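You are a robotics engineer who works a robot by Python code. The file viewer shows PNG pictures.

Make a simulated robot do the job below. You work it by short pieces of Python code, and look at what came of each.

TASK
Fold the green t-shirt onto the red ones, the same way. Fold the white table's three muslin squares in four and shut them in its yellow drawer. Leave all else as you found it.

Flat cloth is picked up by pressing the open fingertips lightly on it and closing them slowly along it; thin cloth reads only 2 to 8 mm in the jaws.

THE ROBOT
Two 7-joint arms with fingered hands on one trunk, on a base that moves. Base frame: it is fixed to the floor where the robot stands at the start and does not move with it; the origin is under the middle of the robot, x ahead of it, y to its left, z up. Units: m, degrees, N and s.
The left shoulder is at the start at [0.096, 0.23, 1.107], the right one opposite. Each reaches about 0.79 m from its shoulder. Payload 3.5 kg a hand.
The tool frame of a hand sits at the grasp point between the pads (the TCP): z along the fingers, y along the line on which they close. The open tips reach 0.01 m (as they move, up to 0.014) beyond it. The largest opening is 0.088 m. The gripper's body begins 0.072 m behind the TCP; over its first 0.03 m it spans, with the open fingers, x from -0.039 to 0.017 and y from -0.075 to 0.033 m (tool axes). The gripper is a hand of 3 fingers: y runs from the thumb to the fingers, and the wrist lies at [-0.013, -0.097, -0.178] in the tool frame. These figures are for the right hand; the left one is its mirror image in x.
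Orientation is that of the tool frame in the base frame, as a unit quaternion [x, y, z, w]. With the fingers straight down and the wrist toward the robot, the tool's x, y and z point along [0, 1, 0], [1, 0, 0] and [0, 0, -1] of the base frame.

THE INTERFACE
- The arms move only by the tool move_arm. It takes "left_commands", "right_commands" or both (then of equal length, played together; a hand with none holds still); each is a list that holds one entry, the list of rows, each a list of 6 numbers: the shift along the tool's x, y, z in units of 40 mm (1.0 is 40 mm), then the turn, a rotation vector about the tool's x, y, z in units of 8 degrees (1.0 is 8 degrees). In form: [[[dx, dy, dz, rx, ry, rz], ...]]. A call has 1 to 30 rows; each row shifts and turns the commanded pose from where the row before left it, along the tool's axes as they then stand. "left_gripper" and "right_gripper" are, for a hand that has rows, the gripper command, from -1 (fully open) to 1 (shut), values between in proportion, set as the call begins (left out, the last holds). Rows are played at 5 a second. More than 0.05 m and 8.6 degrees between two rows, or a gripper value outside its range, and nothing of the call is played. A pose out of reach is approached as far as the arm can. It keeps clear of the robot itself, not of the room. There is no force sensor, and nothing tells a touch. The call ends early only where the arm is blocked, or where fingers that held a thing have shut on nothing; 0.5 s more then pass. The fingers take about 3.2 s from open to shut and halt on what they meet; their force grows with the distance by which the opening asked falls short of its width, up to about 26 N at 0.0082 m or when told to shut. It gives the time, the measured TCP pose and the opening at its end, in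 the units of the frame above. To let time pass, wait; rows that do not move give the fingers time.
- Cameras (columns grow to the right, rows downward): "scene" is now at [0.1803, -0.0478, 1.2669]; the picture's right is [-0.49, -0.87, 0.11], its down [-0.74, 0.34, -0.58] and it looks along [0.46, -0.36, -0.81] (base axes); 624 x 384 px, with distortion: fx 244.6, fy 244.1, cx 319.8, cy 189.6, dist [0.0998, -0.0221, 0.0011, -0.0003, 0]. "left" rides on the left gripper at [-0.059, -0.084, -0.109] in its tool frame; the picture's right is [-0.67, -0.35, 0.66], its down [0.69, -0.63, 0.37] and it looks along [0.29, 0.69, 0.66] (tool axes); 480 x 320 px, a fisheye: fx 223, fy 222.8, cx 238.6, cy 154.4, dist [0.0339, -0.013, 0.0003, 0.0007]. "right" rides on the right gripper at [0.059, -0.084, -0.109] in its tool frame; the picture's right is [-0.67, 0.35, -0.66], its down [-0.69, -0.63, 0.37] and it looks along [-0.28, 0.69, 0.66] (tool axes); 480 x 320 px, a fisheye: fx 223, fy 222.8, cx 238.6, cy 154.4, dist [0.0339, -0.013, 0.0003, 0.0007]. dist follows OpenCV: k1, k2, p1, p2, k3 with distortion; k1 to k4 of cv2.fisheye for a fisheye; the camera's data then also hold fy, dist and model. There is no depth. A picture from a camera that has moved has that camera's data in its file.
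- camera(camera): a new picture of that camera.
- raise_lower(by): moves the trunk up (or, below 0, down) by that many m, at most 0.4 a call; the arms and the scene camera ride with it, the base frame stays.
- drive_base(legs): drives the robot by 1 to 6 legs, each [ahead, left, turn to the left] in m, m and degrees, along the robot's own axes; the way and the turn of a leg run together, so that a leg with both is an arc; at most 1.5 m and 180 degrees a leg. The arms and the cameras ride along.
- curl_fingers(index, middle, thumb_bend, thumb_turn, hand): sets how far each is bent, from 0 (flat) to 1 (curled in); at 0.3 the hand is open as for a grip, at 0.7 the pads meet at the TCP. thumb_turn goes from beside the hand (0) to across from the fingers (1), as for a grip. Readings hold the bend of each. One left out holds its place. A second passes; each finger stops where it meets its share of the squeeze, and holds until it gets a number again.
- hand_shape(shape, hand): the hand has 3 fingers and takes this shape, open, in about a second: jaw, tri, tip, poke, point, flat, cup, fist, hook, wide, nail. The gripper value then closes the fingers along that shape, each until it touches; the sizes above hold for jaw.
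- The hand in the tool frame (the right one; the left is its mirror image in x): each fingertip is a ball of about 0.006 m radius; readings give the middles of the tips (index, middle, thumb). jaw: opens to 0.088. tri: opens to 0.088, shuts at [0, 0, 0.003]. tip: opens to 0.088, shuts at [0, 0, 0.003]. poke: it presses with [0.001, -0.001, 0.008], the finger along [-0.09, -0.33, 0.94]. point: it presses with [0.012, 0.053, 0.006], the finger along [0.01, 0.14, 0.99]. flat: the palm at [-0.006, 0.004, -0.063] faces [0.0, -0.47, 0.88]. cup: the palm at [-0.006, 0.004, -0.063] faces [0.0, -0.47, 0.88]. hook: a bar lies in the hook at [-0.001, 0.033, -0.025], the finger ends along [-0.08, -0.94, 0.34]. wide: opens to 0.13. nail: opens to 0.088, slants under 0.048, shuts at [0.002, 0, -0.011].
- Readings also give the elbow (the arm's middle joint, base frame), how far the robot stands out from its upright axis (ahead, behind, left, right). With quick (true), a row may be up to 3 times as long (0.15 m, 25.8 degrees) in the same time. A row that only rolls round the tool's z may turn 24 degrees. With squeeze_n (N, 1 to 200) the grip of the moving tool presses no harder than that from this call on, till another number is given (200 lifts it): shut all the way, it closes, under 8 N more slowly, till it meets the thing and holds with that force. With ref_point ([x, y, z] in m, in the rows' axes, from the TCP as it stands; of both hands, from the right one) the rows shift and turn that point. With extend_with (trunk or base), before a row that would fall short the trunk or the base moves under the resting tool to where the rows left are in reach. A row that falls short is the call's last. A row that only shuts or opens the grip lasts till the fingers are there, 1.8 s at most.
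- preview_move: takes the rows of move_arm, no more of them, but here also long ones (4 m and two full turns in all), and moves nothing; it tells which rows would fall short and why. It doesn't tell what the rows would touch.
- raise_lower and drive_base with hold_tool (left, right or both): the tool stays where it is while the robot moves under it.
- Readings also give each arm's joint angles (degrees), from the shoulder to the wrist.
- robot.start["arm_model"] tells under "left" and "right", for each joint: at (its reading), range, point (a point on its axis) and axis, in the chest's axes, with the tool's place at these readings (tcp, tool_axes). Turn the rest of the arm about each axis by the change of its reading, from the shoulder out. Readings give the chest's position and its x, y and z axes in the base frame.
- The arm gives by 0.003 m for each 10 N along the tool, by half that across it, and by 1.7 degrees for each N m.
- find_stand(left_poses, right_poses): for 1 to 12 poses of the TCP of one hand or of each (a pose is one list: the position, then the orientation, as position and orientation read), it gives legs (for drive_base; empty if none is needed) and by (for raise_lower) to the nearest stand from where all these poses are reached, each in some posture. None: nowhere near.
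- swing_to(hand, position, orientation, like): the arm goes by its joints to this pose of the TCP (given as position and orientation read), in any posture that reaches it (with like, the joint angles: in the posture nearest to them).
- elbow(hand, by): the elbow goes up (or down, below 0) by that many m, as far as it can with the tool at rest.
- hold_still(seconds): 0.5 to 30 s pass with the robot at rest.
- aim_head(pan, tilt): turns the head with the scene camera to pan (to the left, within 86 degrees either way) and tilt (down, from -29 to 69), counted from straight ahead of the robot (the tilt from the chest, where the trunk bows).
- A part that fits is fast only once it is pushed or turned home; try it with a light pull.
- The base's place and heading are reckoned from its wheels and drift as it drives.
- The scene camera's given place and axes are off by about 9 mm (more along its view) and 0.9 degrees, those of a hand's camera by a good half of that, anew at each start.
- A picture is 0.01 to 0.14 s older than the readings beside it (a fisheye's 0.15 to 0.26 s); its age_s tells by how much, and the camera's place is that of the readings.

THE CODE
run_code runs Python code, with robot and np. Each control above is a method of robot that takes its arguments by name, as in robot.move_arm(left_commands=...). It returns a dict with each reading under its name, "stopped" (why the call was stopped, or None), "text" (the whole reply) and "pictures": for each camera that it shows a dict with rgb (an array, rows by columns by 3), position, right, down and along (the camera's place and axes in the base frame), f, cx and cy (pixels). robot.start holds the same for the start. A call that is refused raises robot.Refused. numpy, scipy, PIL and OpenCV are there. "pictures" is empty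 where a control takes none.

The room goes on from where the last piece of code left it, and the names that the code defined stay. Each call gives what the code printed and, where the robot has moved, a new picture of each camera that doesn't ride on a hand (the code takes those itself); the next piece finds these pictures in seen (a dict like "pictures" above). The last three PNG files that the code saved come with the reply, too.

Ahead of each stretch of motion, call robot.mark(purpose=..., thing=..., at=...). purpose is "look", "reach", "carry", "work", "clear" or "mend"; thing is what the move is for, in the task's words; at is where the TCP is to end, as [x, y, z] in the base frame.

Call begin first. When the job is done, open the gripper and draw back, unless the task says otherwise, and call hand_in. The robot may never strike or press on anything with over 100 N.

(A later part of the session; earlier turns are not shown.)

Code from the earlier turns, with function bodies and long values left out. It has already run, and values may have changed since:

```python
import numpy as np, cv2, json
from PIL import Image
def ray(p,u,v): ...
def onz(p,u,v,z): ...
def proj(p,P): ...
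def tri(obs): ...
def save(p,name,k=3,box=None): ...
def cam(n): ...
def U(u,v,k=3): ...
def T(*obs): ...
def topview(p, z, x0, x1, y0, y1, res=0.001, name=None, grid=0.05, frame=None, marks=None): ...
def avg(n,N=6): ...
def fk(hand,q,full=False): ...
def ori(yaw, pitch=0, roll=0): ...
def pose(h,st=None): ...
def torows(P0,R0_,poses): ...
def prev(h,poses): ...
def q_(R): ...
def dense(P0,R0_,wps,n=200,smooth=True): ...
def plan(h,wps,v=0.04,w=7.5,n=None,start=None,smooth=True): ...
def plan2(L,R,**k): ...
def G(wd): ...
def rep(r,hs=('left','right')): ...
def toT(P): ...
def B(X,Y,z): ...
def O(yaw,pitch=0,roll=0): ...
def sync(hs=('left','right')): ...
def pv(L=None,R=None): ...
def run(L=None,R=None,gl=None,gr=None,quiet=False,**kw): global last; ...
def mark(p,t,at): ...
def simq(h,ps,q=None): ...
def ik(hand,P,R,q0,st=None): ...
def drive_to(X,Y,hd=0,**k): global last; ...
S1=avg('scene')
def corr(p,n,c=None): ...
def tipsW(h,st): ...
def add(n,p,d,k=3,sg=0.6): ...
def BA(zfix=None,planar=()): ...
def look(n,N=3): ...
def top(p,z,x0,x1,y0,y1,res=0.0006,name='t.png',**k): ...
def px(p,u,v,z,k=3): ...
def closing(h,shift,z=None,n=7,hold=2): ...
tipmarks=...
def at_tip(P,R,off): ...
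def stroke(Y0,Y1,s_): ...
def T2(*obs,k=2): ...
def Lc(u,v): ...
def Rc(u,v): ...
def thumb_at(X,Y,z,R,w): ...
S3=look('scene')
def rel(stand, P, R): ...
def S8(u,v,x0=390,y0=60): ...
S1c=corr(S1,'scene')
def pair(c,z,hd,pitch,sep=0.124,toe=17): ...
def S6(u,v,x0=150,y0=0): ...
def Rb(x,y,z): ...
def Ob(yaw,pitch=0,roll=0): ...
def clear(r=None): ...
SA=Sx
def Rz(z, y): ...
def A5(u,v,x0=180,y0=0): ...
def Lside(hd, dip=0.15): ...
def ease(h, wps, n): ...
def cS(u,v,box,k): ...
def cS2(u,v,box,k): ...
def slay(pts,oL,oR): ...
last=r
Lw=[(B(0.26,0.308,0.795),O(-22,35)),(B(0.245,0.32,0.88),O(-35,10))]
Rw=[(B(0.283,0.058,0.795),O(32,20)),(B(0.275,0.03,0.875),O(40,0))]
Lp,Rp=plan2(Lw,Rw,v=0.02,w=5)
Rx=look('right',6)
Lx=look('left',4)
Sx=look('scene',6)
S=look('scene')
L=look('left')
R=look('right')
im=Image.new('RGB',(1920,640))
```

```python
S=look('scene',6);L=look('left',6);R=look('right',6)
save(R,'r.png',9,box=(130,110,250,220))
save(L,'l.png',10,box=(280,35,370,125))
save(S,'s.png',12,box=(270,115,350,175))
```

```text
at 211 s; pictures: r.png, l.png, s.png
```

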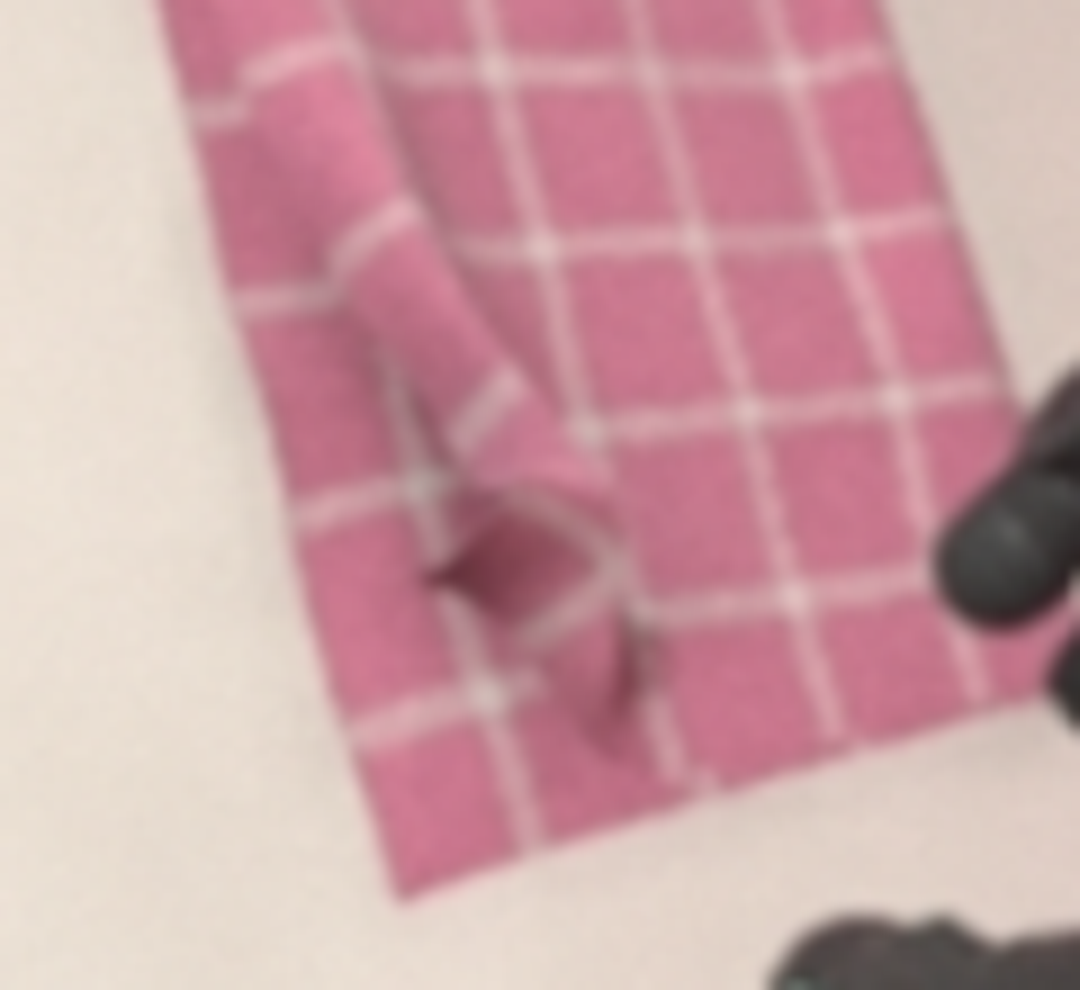

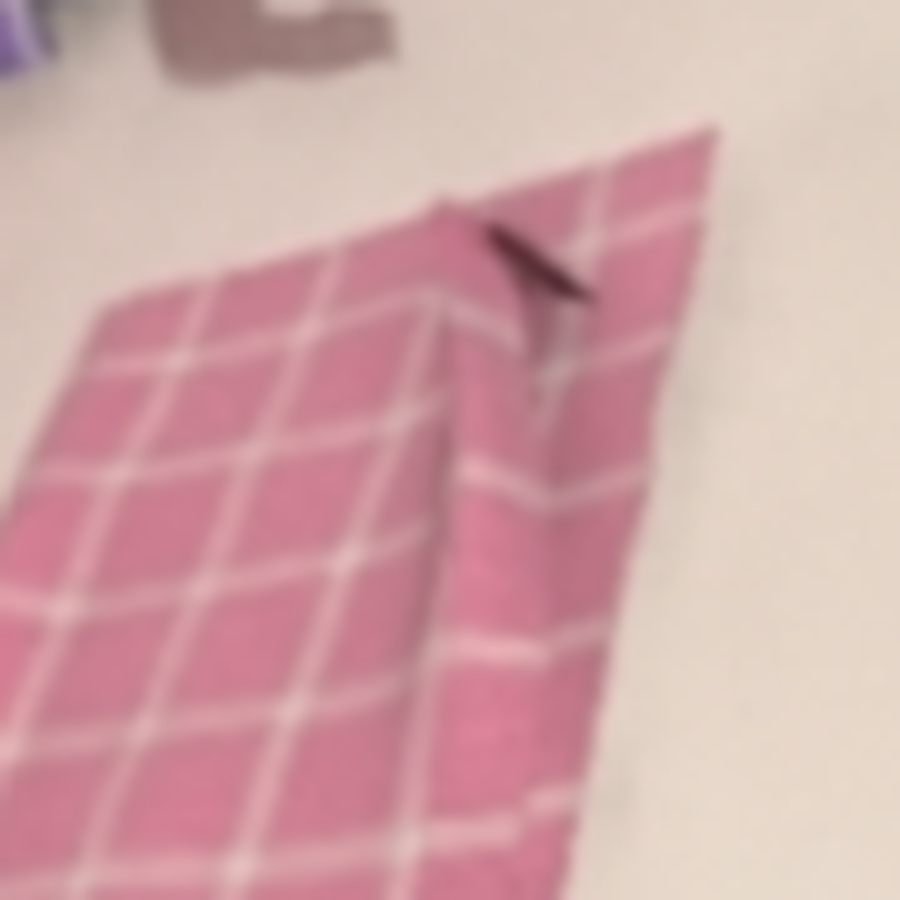

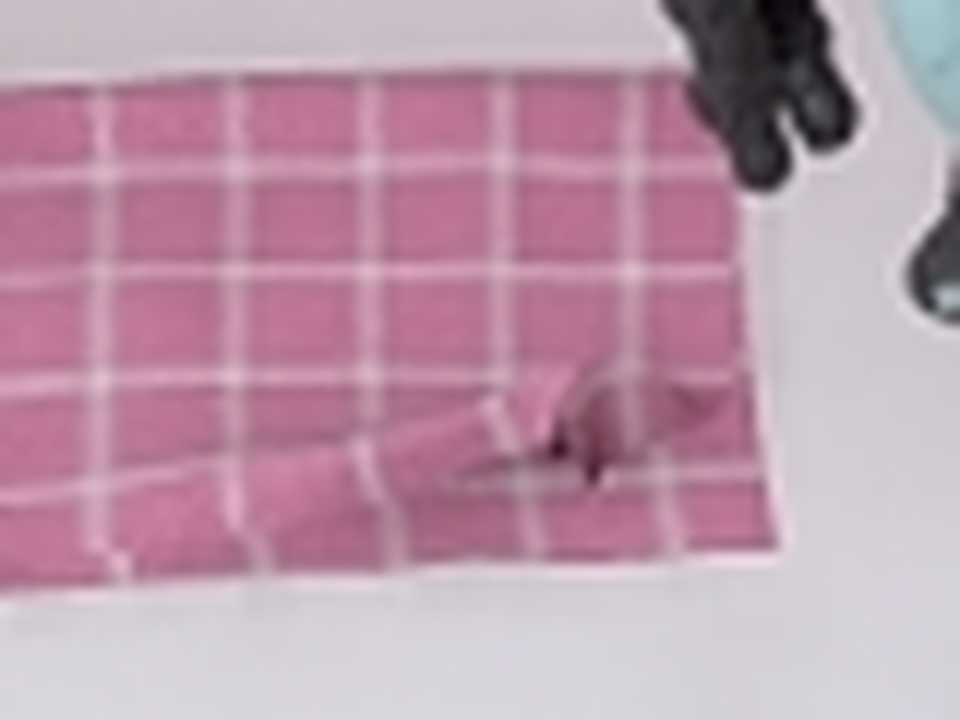

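```python
def uv(box,k,u,v): return (box[0]+u/k-0.5, box[1]+v/k-0.5)
def T3(*obs):
    X,r=tri([(p,)+uv(b,k,u,v) for p,b,k,u,v in obs]); return toT(X).round(4),np.round(r,4)
bR=(130,110);bL=(280,35);bS=(270,115)
print('corner lower',T3((R,bR,9,400,905),(L,bL,10,720,128),(S,bS,12,780,550)))
print('fold corner',T3((L,bL,10,100,305),(S,bS,12,728,72)))
print('tip',T3((R,bR,9,428,578),(L,bL,10,598,300),(S,bS,12,597,484)))
print('apex',T3((R,bR,9,615,565),(L,bL,10,440,205),(S,bS,12,622,365)))
print('edge a',T3((R,bR,9,455,450),(L,bL,10,525,340),(S,bS,12,515,450)))
print('ridge a',T3((R,bR,9,515,378),(L,bL,10,435,295),(S,bS,12,492,400)))
print('edge b',T3((R,bR,9,330,275),(L,bL,10,545,500),(S,bS,12,385,490)))
print('ridge b',T3((R,bR,9,410,208),(L,bL,10,462,468),(S,bS,12,362,445)))
print('edge c',T3((R,bR,9,243,85),(L,bL,10,545,658),(S,bS,12,240,530)))
print('side',T3((R,bR,9,530,640),(S,bS,12,640,450)))
print('side2',T3((R,bR,9,620,760),(S,bS,12,735,405)))
print('cross',T3((R,bR,9,795,598),(L,bL,10,308,330),(S,bS,12,632,270)))
print(tipmarks('right'))
```

```text
corner lower (array([0.2846, 0.0403, 0.7614]), array([0.0014, 0.0019, 0.0015]))
fold corner (array([0.4141, 0.05  , 0.7647]), array([0.0011, 0.0011]))
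tip (array([0.2991, 0.0794, 0.7635]), array([0.0007, 0.0025, 0.0018]))
apex (array([0.3159, 0.0738, 0.7832]), array([0.0006, 0.0002, 0.0008]))
edge a (array([0.3036, 0.0951, 0.7706]), array([0.001 , 0.0014, 0.0016]))
ridge a (array([0.3071, 0.0995, 0.785 ]), array([0.0013, 0.0013, 0.0011]))
edge b (array([0.2964, 0.123 , 0.7641]), array([0.0014, 0.0013, 0.0027]))
ridge b (array([0.302 , 0.1269, 0.7759]), array([0.0006, 0.0005, 0.0008]))
edge c (array([0.2889, 0.1526, 0.7626]), array([0.0011, 0.0008, 0.0018]))
side (array([0.3163, 0.0707, 0.7567]), array([0.0008, 0.0008]))
side2 (array([0.3158, 0.0506, 0.7716]), array([0.0003, 0.0003]))
cross (array([0.3583, 0.0712, 0.7631]), array([0.0009, 0.0016, 0.0013]))
[array([0.28762002, 0.04651802, 0.87146064]), array([0.29650342, 0.03582835, 0.87267558]), array([0.25977825, 0.01624829, 0.87323532])]
at 211 s; pictures: none, as the robot has not moved
```

```python
top(S,0.825,-0.03,0.30,-0.36,-0.02,res=0.0004,name='t.png')
top(S,0.797,-0.03,0.30,-0.36,-0.02,res=0.0004,name='t2.png')
save(S,'s.png',8,box=(360,135,520,270))
print(toT(S['position']))
```

```text
[-0.07359821  0.06916497  1.26063821]
at 211 s; pictures: t.png, t2.png, s.png
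```

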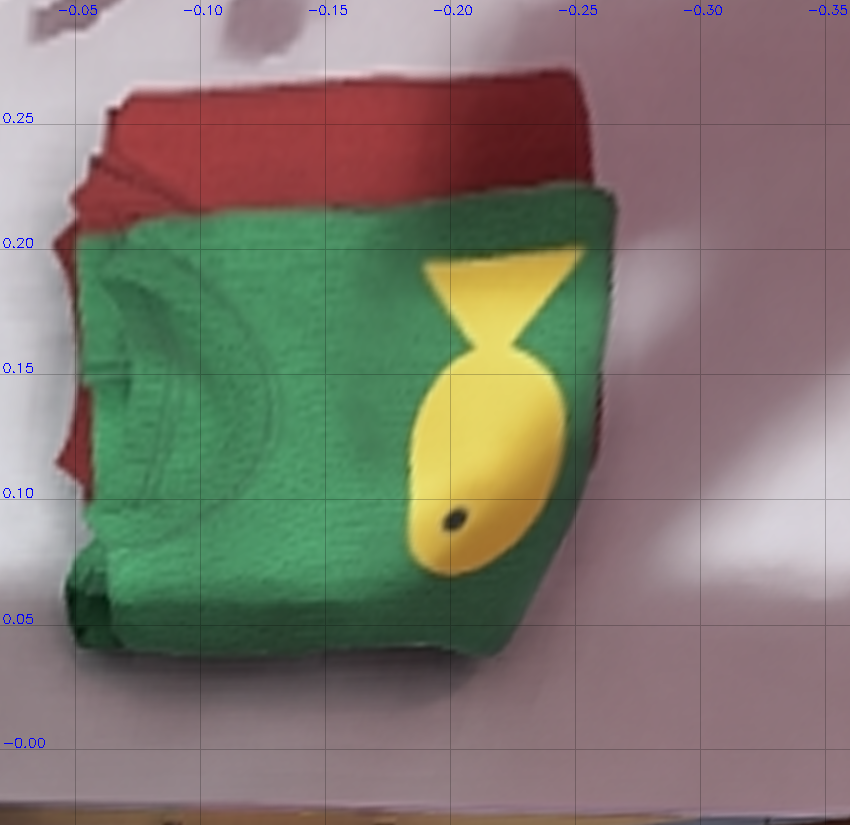

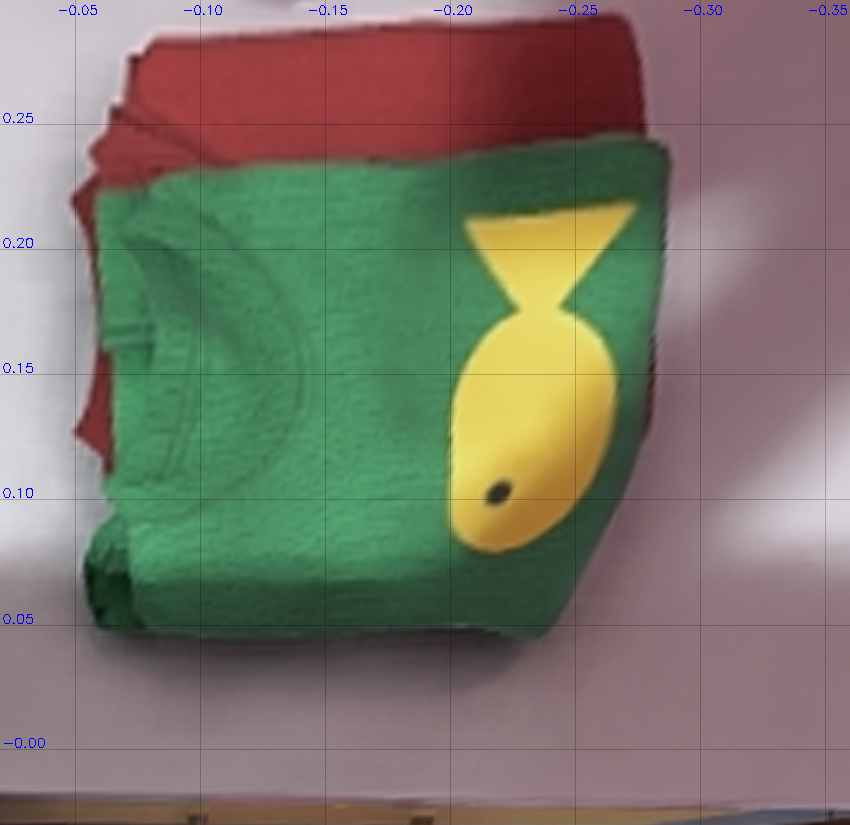

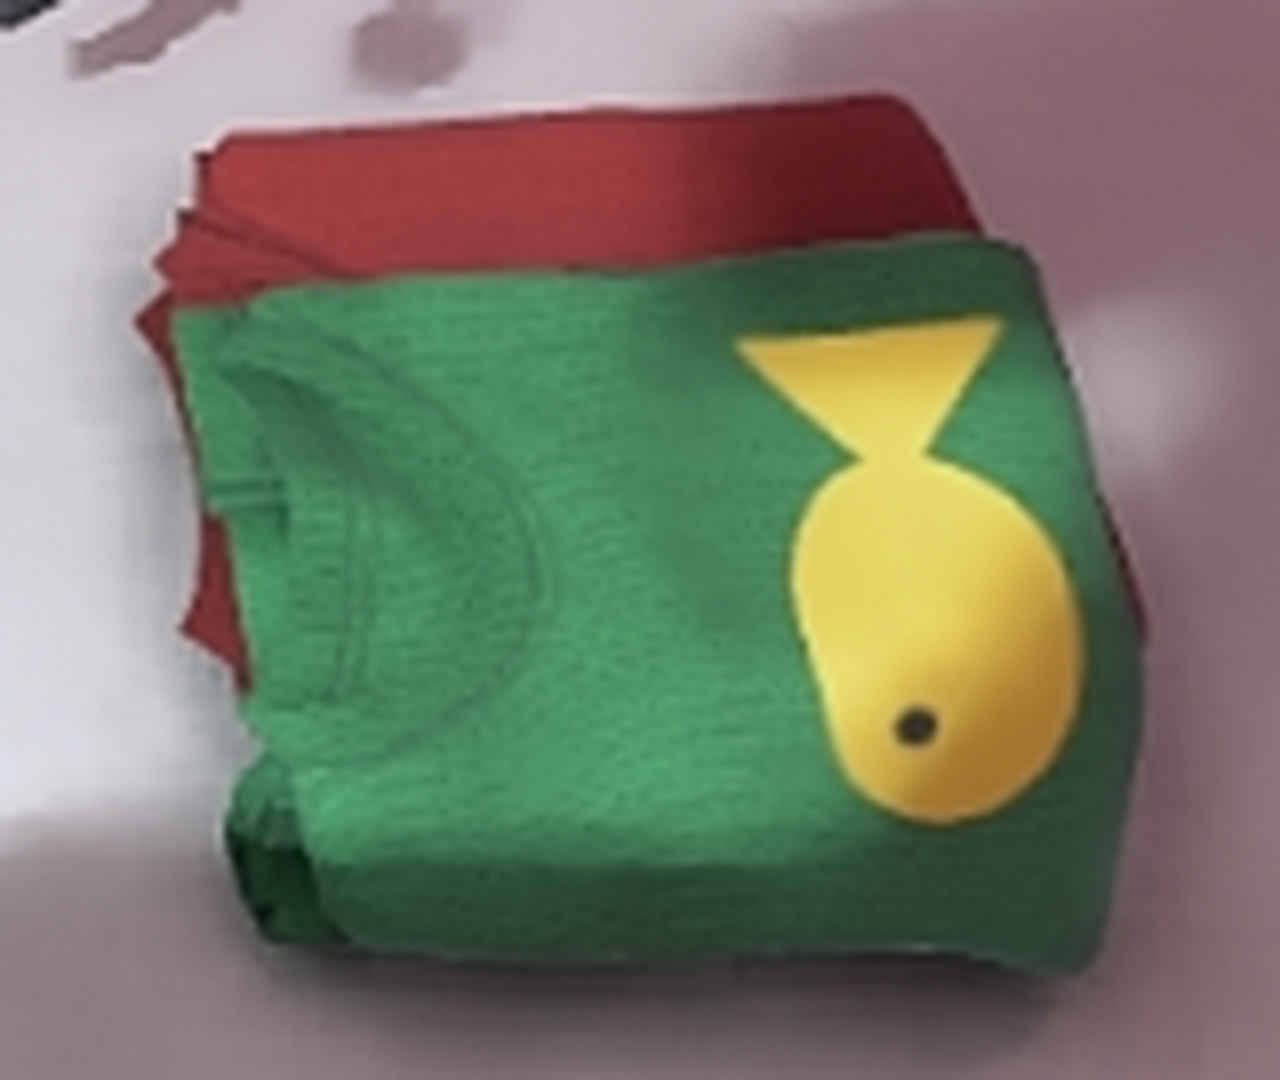

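```python
pics={k:v for k,v in globals().items() if isinstance(v,dict) and 'rgb' in v and 'position' in v}
for k,v in pics.items():
    print(k,v['rgb'].shape[:2],toT(v['position']).round(3),np.round(v['along'],2))
```

```text
L0 (320, 480) [-0.33   0.108  1.241] [ 0.69  0.29 -0.66]
R0 (320, 480) [-0.46  -0.201  0.897] [ 0.69 -0.28 -0.66]
S0 (384, 624) [-0.535  0.089  1.267] [ 0.46 -0.36 -0.81]
R (320, 480) [0.171 0.021 0.985] [ 0.75  0.05 -0.66]
S1 (384, 624) [-0.064  0.161  1.258] [ 0.47 -0.12 -0.87]
L1 (320, 480) [0.125 0.536 1.039] [ 0.47 -0.59 -0.66]
R1 (320, 480) [ 0.108 -0.099  0.999] [ 0.73 -0.15 -0.66]
L2 (320, 480) [0.255 0.466 0.896] [ 0.35 -0.66 -0.66]
R2 (320, 480) [-0.014  0.237  0.897] [ 0.39  0.64 -0.66]
L2r (320, 480) [0.254 0.464 0.896] [ 0.35 -0.66 -0.66]
R2r (320, 480) [-0.012  0.241  0.895] [ 0.39  0.64 -0.66]
Sx (384, 624) [-0.074  0.069  1.261] [ 0.47 -0.1  -0.88]
Lx (320, 480) [0.13  0.334 0.971] [ 0.73 -0.41 -0.54]
Rx (320, 480) [0.171 0.021 0.985] [ 0.75  0.05 -0.66]
S3 (384, 624) [-0.357  0.161  1.261] [ 0.47 -0.11 -0.87]
S1c (384, 624) [-0.073  0.159  1.26 ] [ 0.47 -0.11 -0.88]
LA (320, 480) [0.149 0.334 1.001] [ 0.7  -0.47 -0.54]
SA (384, 624) [-0.073  0.069  1.259] [ 0.47 -0.1  -0.88]
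S (384, 624) [-0.074  0.069  1.261] [ 0.47 -0.1  -0.88]
L (320, 480) [0.13  0.334 0.971] [ 0.73 -0.41 -0.54]
at 211 s; pictures: none, as the robot has not moved
```

```python
ims=[]
for p in (corr(S1,'scene'),S1c,S3,SA,S):
    top(p,0.797,-0.05,0.35,-0.36,0.0,res=0.0008,name='tmp.png'); ims.append(Image.open('tmp.png').copy())
W=sum(i.width for i in ims);im=Image.new('RGB',(W,ims[0].height));x=0
for i in ims: im.paste(i,(x,0));x+=i.width
im.save('cmp.png')
save(S1,'s1.png',2.5)
```

```text
at 211 s; pictures: tmp.png, s1.png
```

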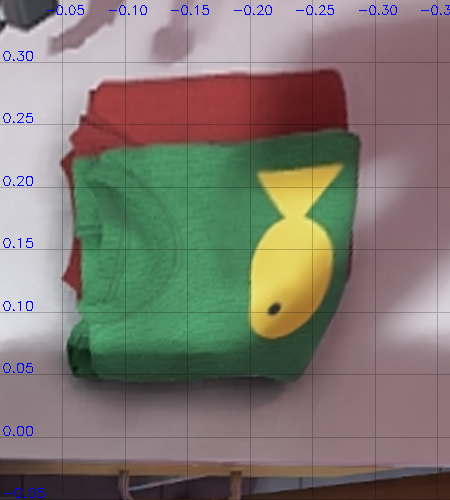

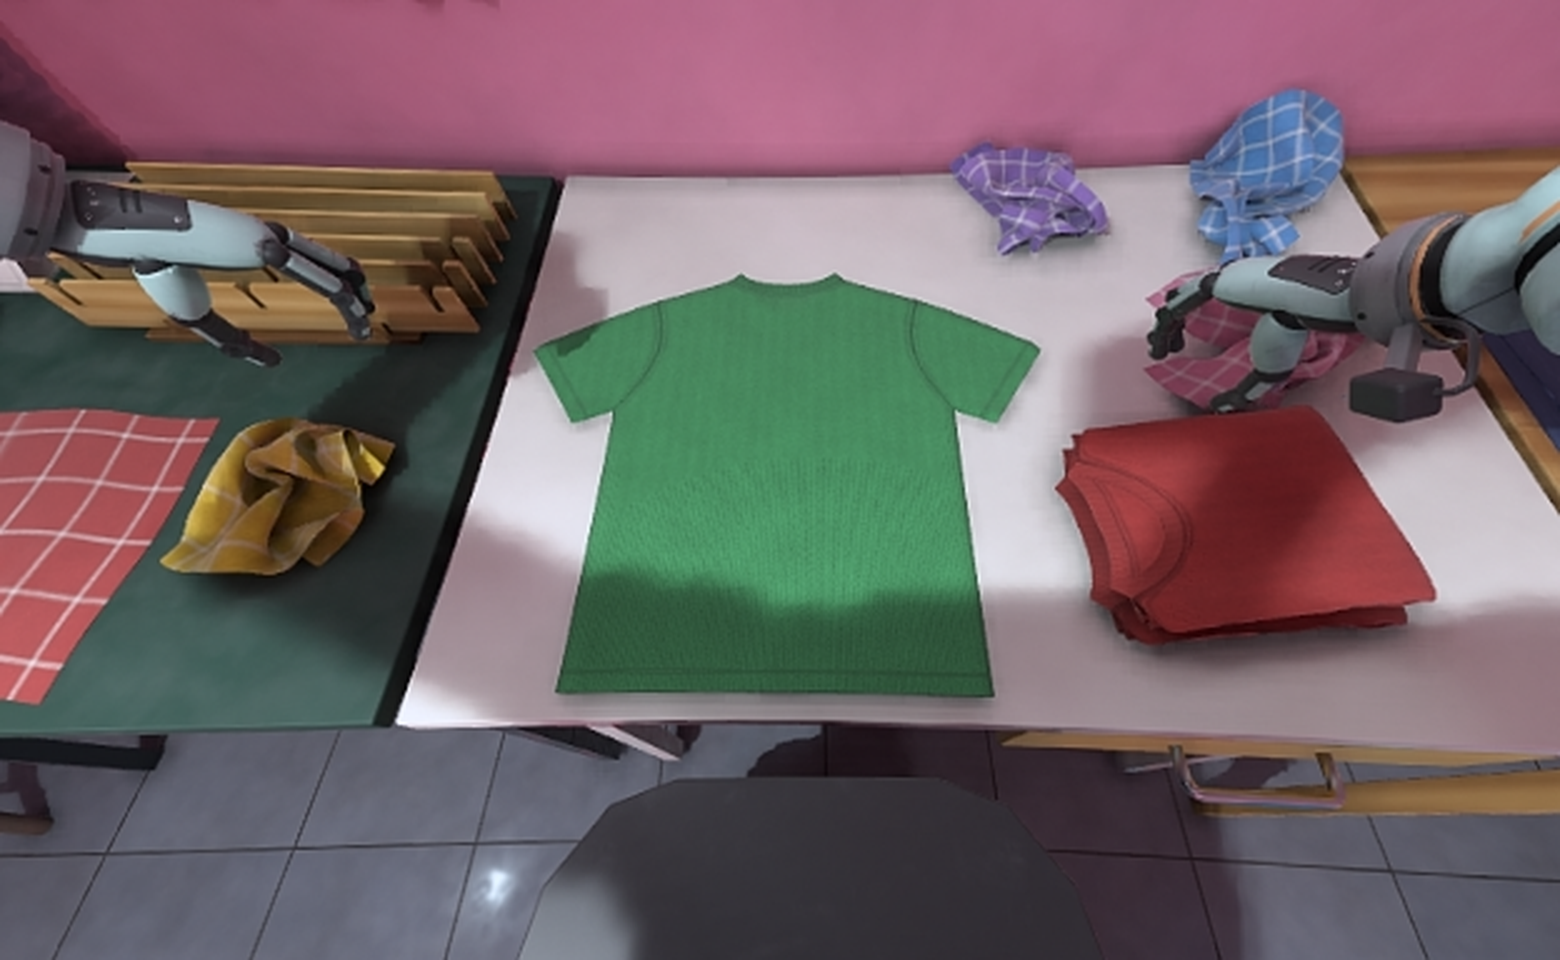

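```python
im=Image.new('RGB',(1350,1000))
for j,i in enumerate(ims): im.paste(i,((j%3)*450,(j//3)*500))
im.save('cmp2.png')
save(SA,'sa.png',2.5)
```

```text
at 211 s; pictures: cmp2.png, sa.png
```

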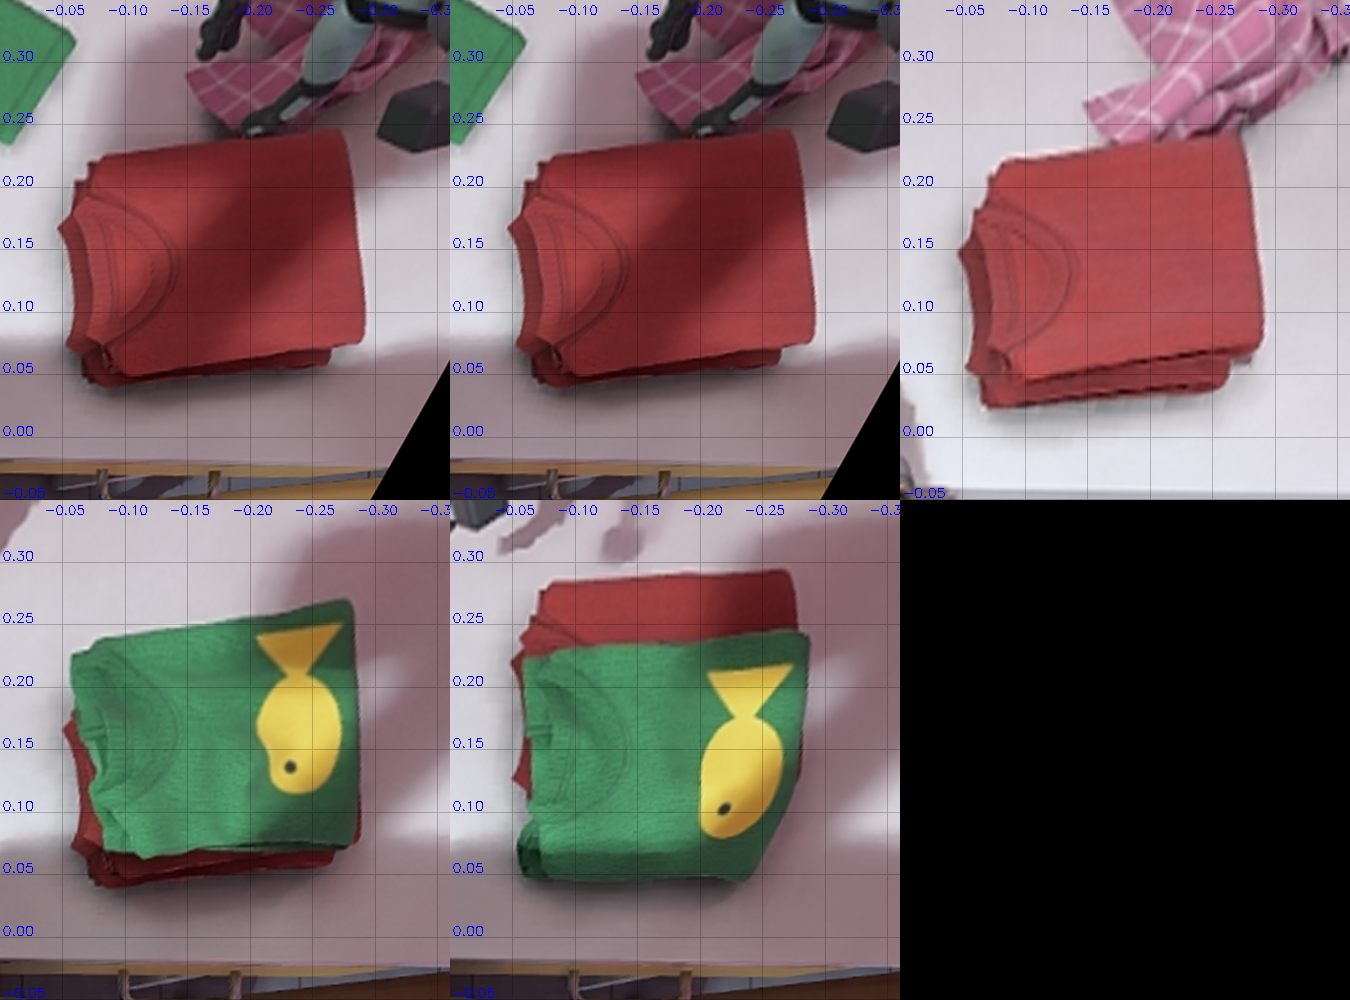

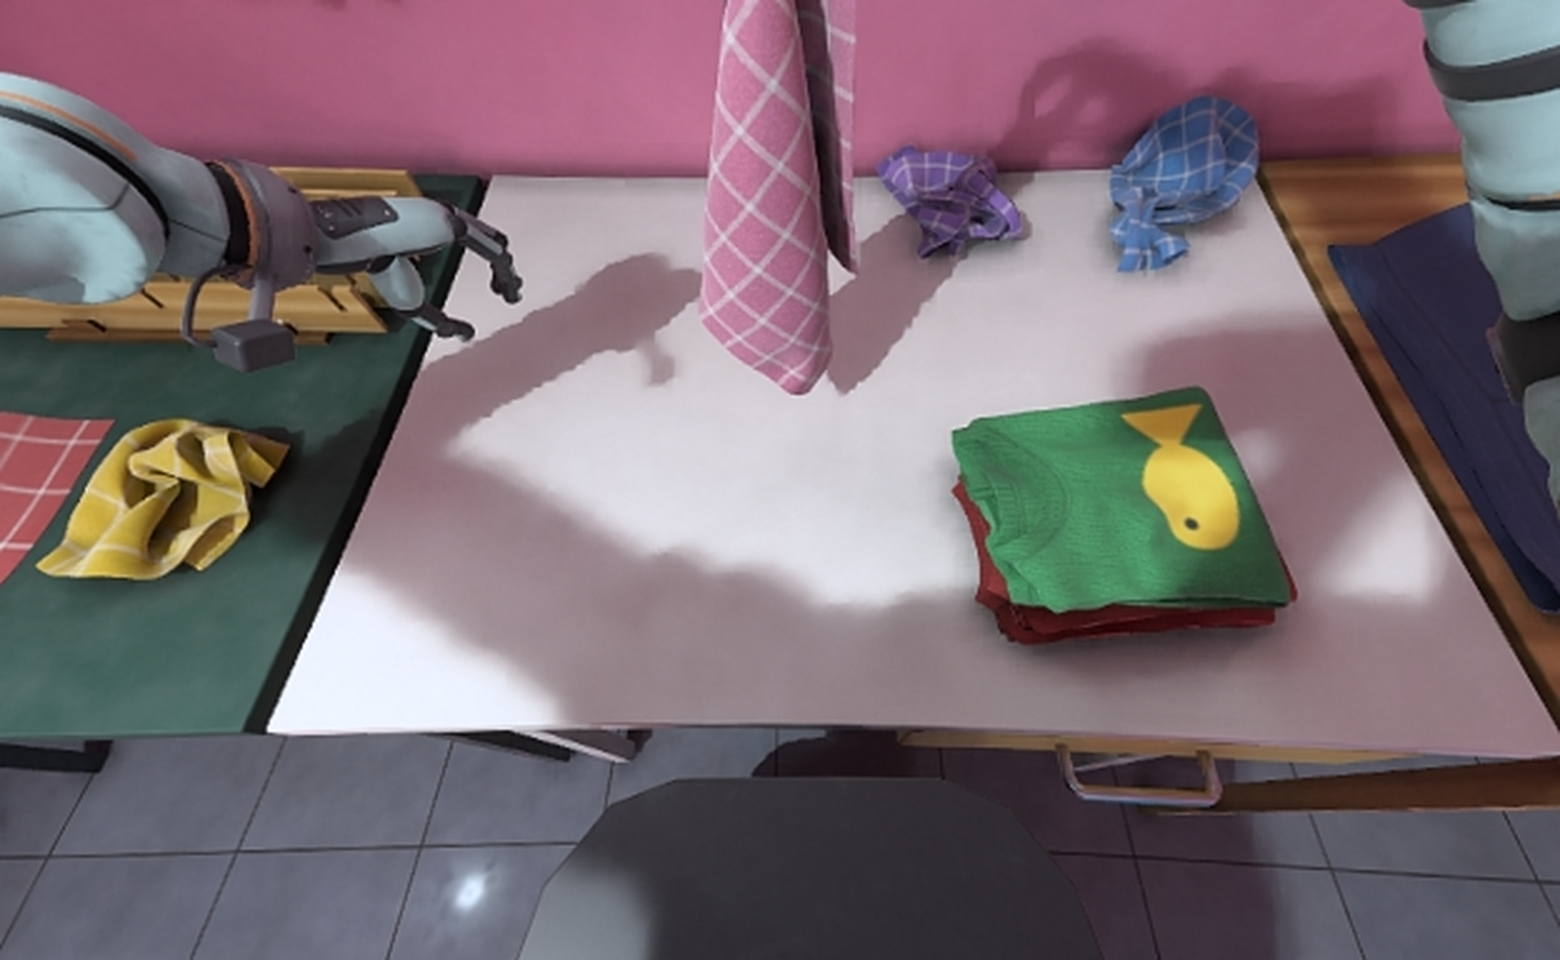

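```python
am=robot.start['arm_model']['right']
print([j['range'] for j in am['joints']] if 'joints' in am else am.keys())
for pit in (-25,-35,-45,-55):
    print('pitch',pit)
    Rg=O(3,pit)
    ps=plan('right',[(B(0.275,-0.10,0.90),O(20,pit*0.6)),(B(0.265,-0.17,0.86),Rg),(B(0.225,-0.17,0.82),Rg),(B(0.29,-0.17,0.825),Rg)],v=0.045)
    pv(R=ps)
```

```text
dict_keys(['at', 'range', 'point', 'axis', 'slides', 'tcp', 'tool_axes'])
pitch -25
every row is in reach
pitch -35
every row is in reach
pitch -45
every row is in reach
pitch -55
every row is in reach
at 211 s; pictures: scene
```

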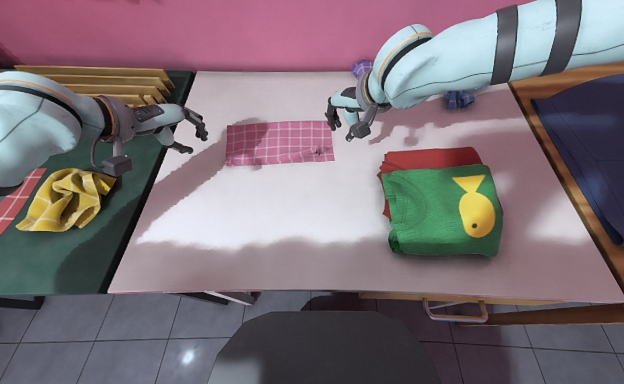

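```python
Rg=O(3,-45)
mark('mend','green t-shirt',B(0.225,-0.17,0.82))
ps=plan('right',[(B(0.285,-0.08,0.895),O(20,-25)),(B(0.285,-0.17,0.865),Rg)],v=0.04)
simq('right',ps)
run(R=ps,gr=G(0.048)); clear()
S=look('scene');R=look('right')
save(R,'r.png',3); save(S,'s.png',5,box=(330,80,560,280)); print(tipmarks('right'))
```

```text
right [ 108.   58. -108.   77.  142.  -88.   55.] 0.0 [ 0.7  -0.59  1.16]
right tbl [ 0.2857 -0.1706  0.8646] err mm [ 0.5 -0.8 -0.4] deg 0.3 w 0.0477 q [110, 58, -111, 78, 144, -86, 54]
left elbow [-0.071  0.573  0.962] wrist [0.147 0.403 1.04 ]
right elbow [ 0.106 -0.306  1.168] wrist [ 0.341 -0.18   1.062]
[array([ 0.30445781, -0.16390774,  0.84140921]), array([ 0.30553881, -0.17887135,  0.84099485]), array([ 0.2621467 , -0.1721486 ,  0.88527192])]
at 213 s; pictures: scene, r.png, s.png
```

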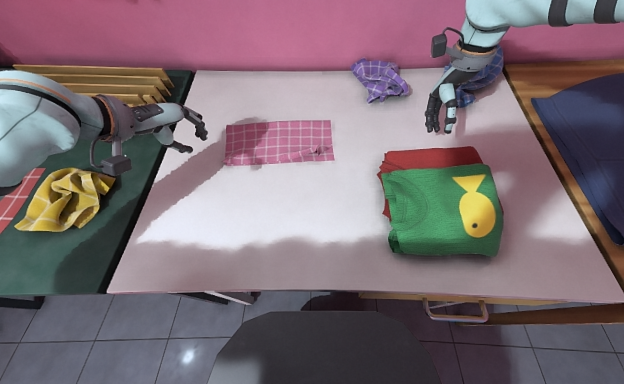

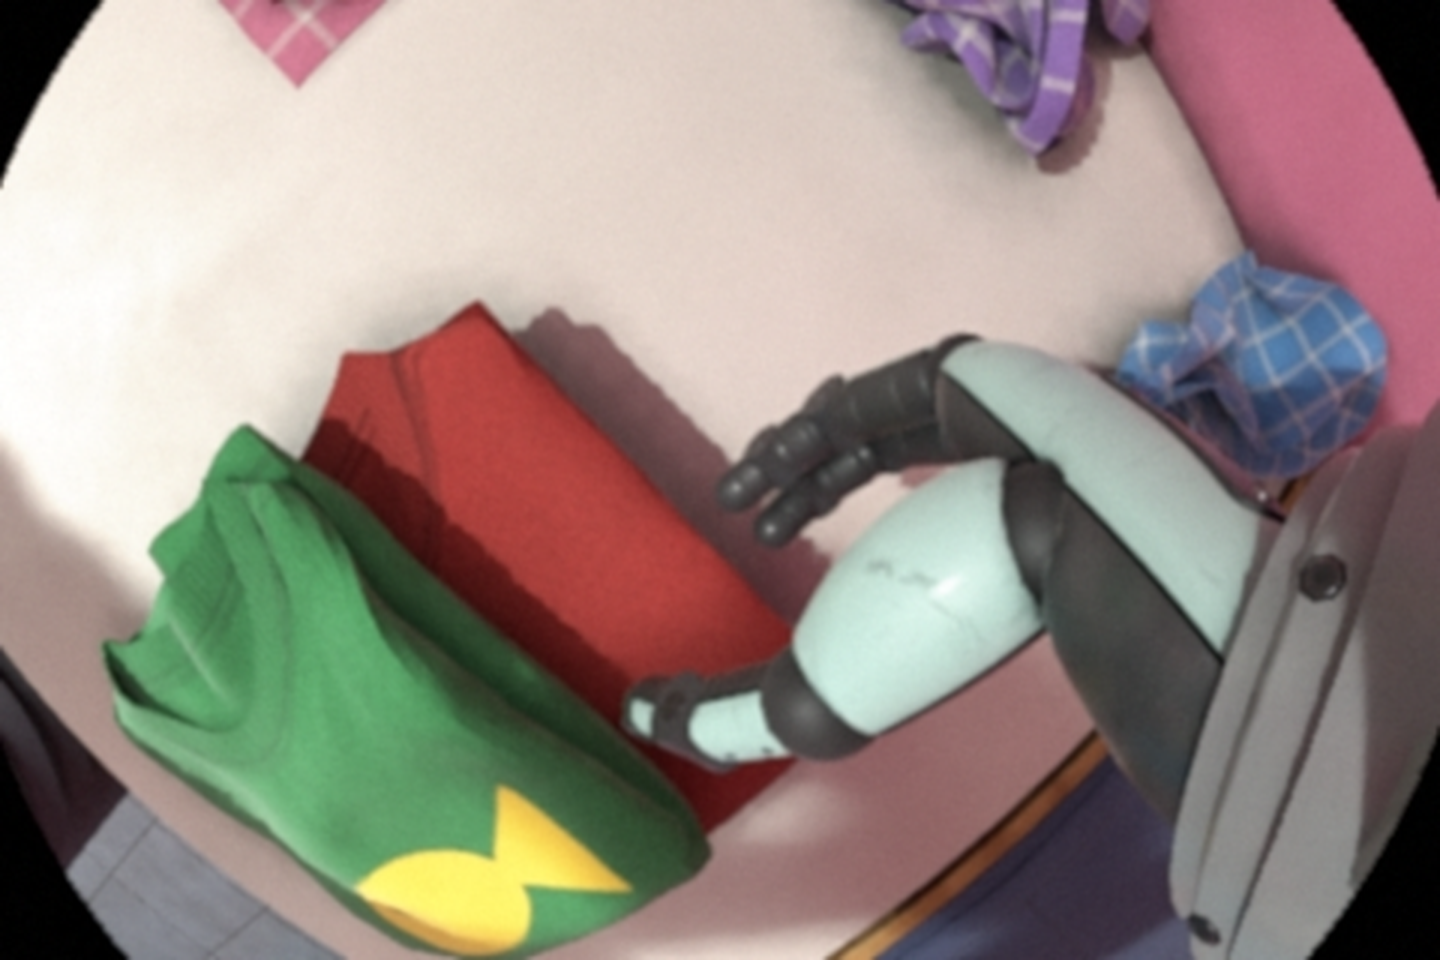

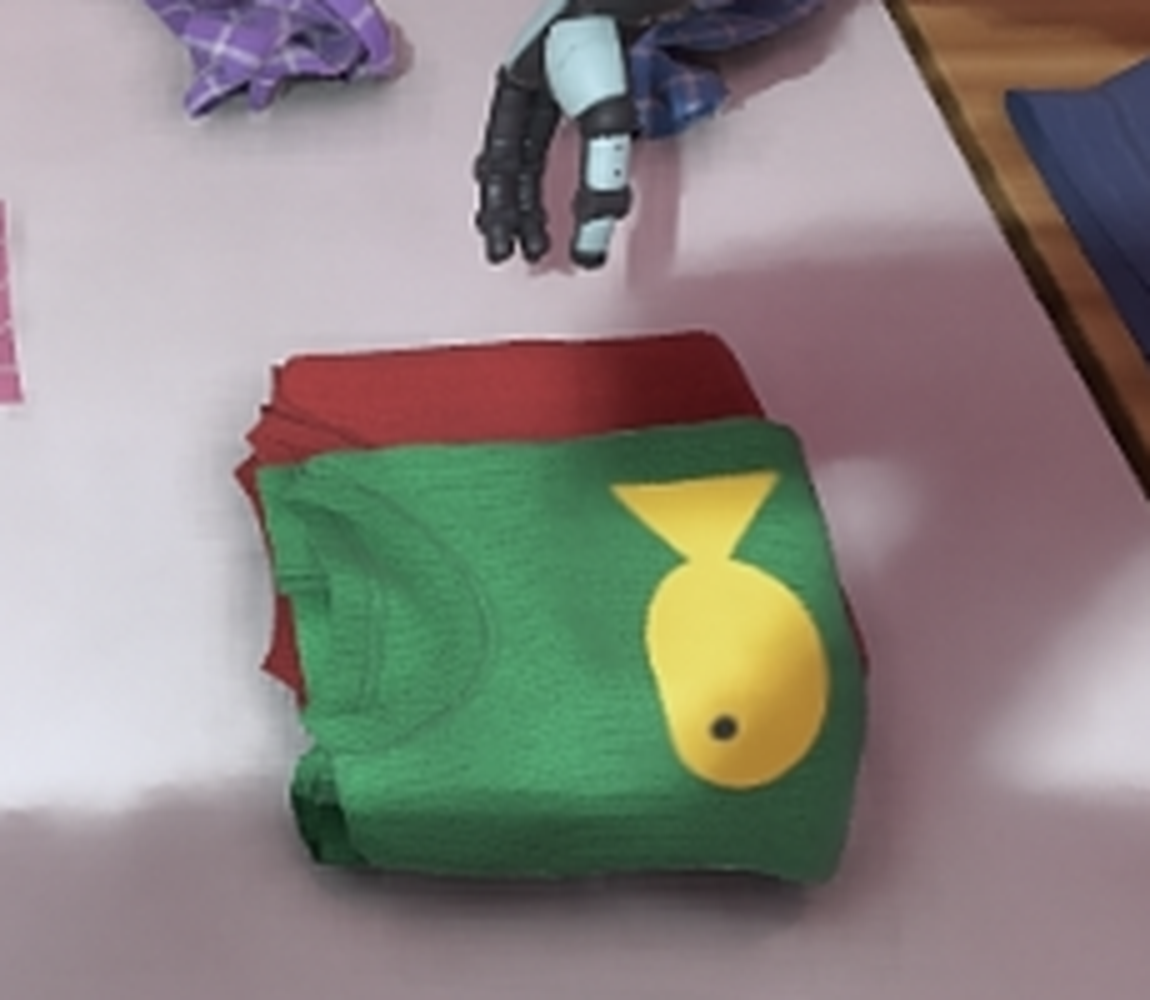

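```python
bS=(330,80);z0=(0,0)
print('red FL',T3((R,z0,3,478,302),(S,bS,5,293,356)))
print('red collar tip',T3((R,z0,3,345,353),(S,bS,5,247,438)))
print('fish tail L',T3((R,z0,3,500,787),(S,bS,5,611,486)))
print('fish tail R',T3((R,z0,3,632,890),(S,bS,5,778,473)))
print('green FL',T3((R,z0,3,245,424),(S,bS,5,259,467)))
print('green FR',T3((R,z0,3,708,858),(S,bS,5,790,425)))
for z in (0.80,0.81,0.82,0.83):
    print(z,'R lower edge',px(R,470,612,z),px(R,540,668,z),' upper edge',px(R,440,645,z),px(R,510,705,z),'S',px(S,560,438,z,5) if 0 else toT(onz(S,*uv(bS,5,560,438),z)).round(3))
top(R,0.80,0.05,0.35,-0.33,-0.02,res=0.0004,name='t.png')
top(S,0.80,0.05,0.35,-0.33,-0.02,res=0.0004,name='t2.png')
```

```text
red FL (array([ 0.2868, -0.0815,  0.7953]), array([0.0013, 0.0013]))
red collar tip (array([ 0.2447, -0.0596,  0.7878]), array([0.0013, 0.0013]))
fish tail L (array([ 0.1924, -0.1878,  0.8295]), array([0.0008, 0.0008]))
fish tail R (array([ 0.1929, -0.2452,  0.8371]), array([0.0003, 0.0003]))
green FL (array([ 0.2132, -0.0567,  0.8122]), array([0.0015, 0.0015]))
green FR (array([ 0.2175, -0.2582,  0.8332]), array([0.0007, 0.0007]))
0.8 R lower edge [ 0.2182 -0.1487  0.8   ] [ 0.2202 -0.1786  0.8   ]  upper edge [ 0.202  -0.1498  0.8   ] [ 0.2024 -0.1814  0.8   ] S [ 0.235 -0.189  0.8  ]
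0.81 R lower edge [ 0.2222 -0.1467  0.81  ] [ 0.2242 -0.1751  0.81  ]  upper edge [ 0.2069 -0.1478  0.81  ] [ 0.2073 -0.1778  0.81  ] S [ 0.229 -0.184  0.81 ]
0.82 R lower edge [ 0.2263 -0.1448  0.82  ] [ 0.2281 -0.1717  0.82  ]  upper edge [ 0.2118 -0.1458  0.82  ] [ 0.2121 -0.1742  0.82  ] S [ 0.222 -0.178  0.82 ]
0.83 R lower edge [ 0.2304 -0.1428  0.83  ] [ 0.2321 -0.1683  0.83  ]  upper edge [ 0.2166 -0.1438  0.83  ] [ 0.217  -0.1707  0.83  ] S [ 0.215 -0.172  0.83 ]
at 213 s; pictures: t.png, t2.png
```

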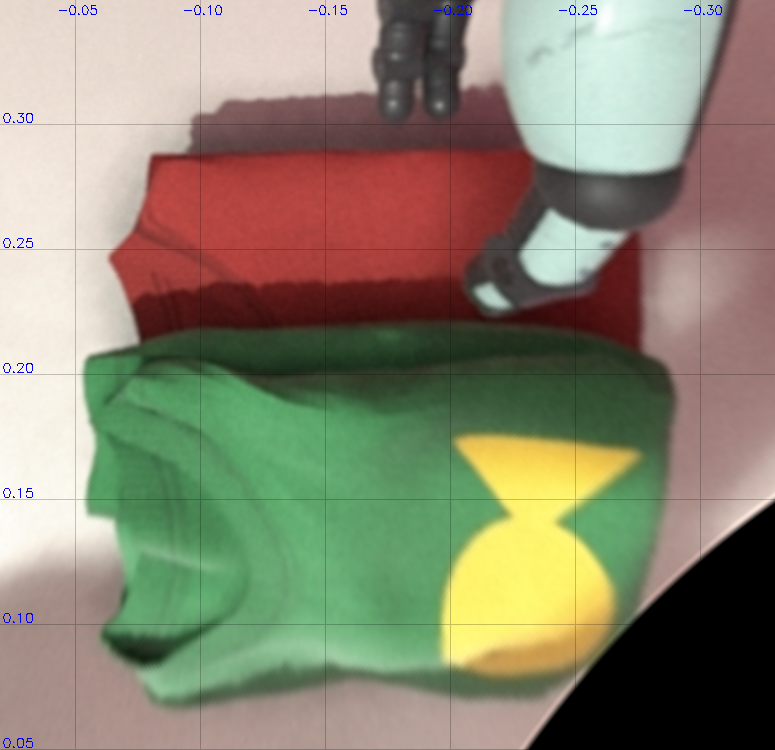

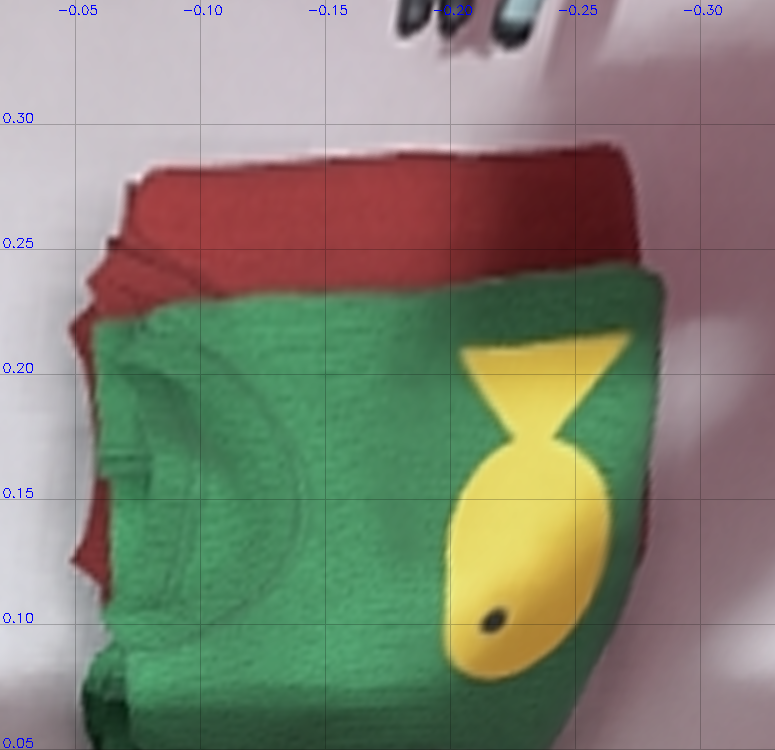

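```python
Rg=O(2,-51)
def fing(X,Y,z,R,w): return at_tip(B(X,Y,z),R,(0,w/2+0.006,0.003))
Yg=-0.168
ps=plan('right',[fing(0.262,Yg,0.812,Rg,0.048),fing(0.24,Yg,0.8045,Rg,0.048),fing(0.222,Yg,0.8035,Rg,0.048)],v=0.022)
n=8
cl=[fing(0.222-0.021*min(1,i/5),Yg,0.8035+0.003*max(0,i-4)/4,Rg,0.048-0.04*i/n) for i in range(1,n+1)]
print(pv(R=ps+cl))
run(R=ps)
run(R=cl+[cl[-1]]*2,gr=1); clear()
S=look('scene');R=look('right')
save(R,'r.png',3); save(S,'s.png',5,box=(330,80,560,280)); print(tipmarks('right'))
```

```text
every row is in reach
True
right tbl [ 0.2066 -0.1687  0.8291] err mm [ 1.  -0.4  0.4] deg 0.3 w 0.047 q [108, 64, -114, 95, 138, -81, 62]
right tbl [ 0.1979 -0.1686  0.8161] err mm [ 0.7 -0.7 -0.1] deg 0.2 w 0.0 q [107, 64, -114, 96, 136, -79, 62]
left elbow [-0.071  0.573  0.962] wrist [0.147 0.404 1.04 ]
right elbow [ 0.088 -0.335  1.159] wrist [ 0.273 -0.177  1.006]
[array([ 0.1952609 , -0.16353224,  0.8130905 ]), array([ 0.19615076, -0.17780781,  0.81196075]), array([ 0.18600528, -0.16888099,  0.82357975])]
at 217 s; pictures: scene, r.png, s.png
```

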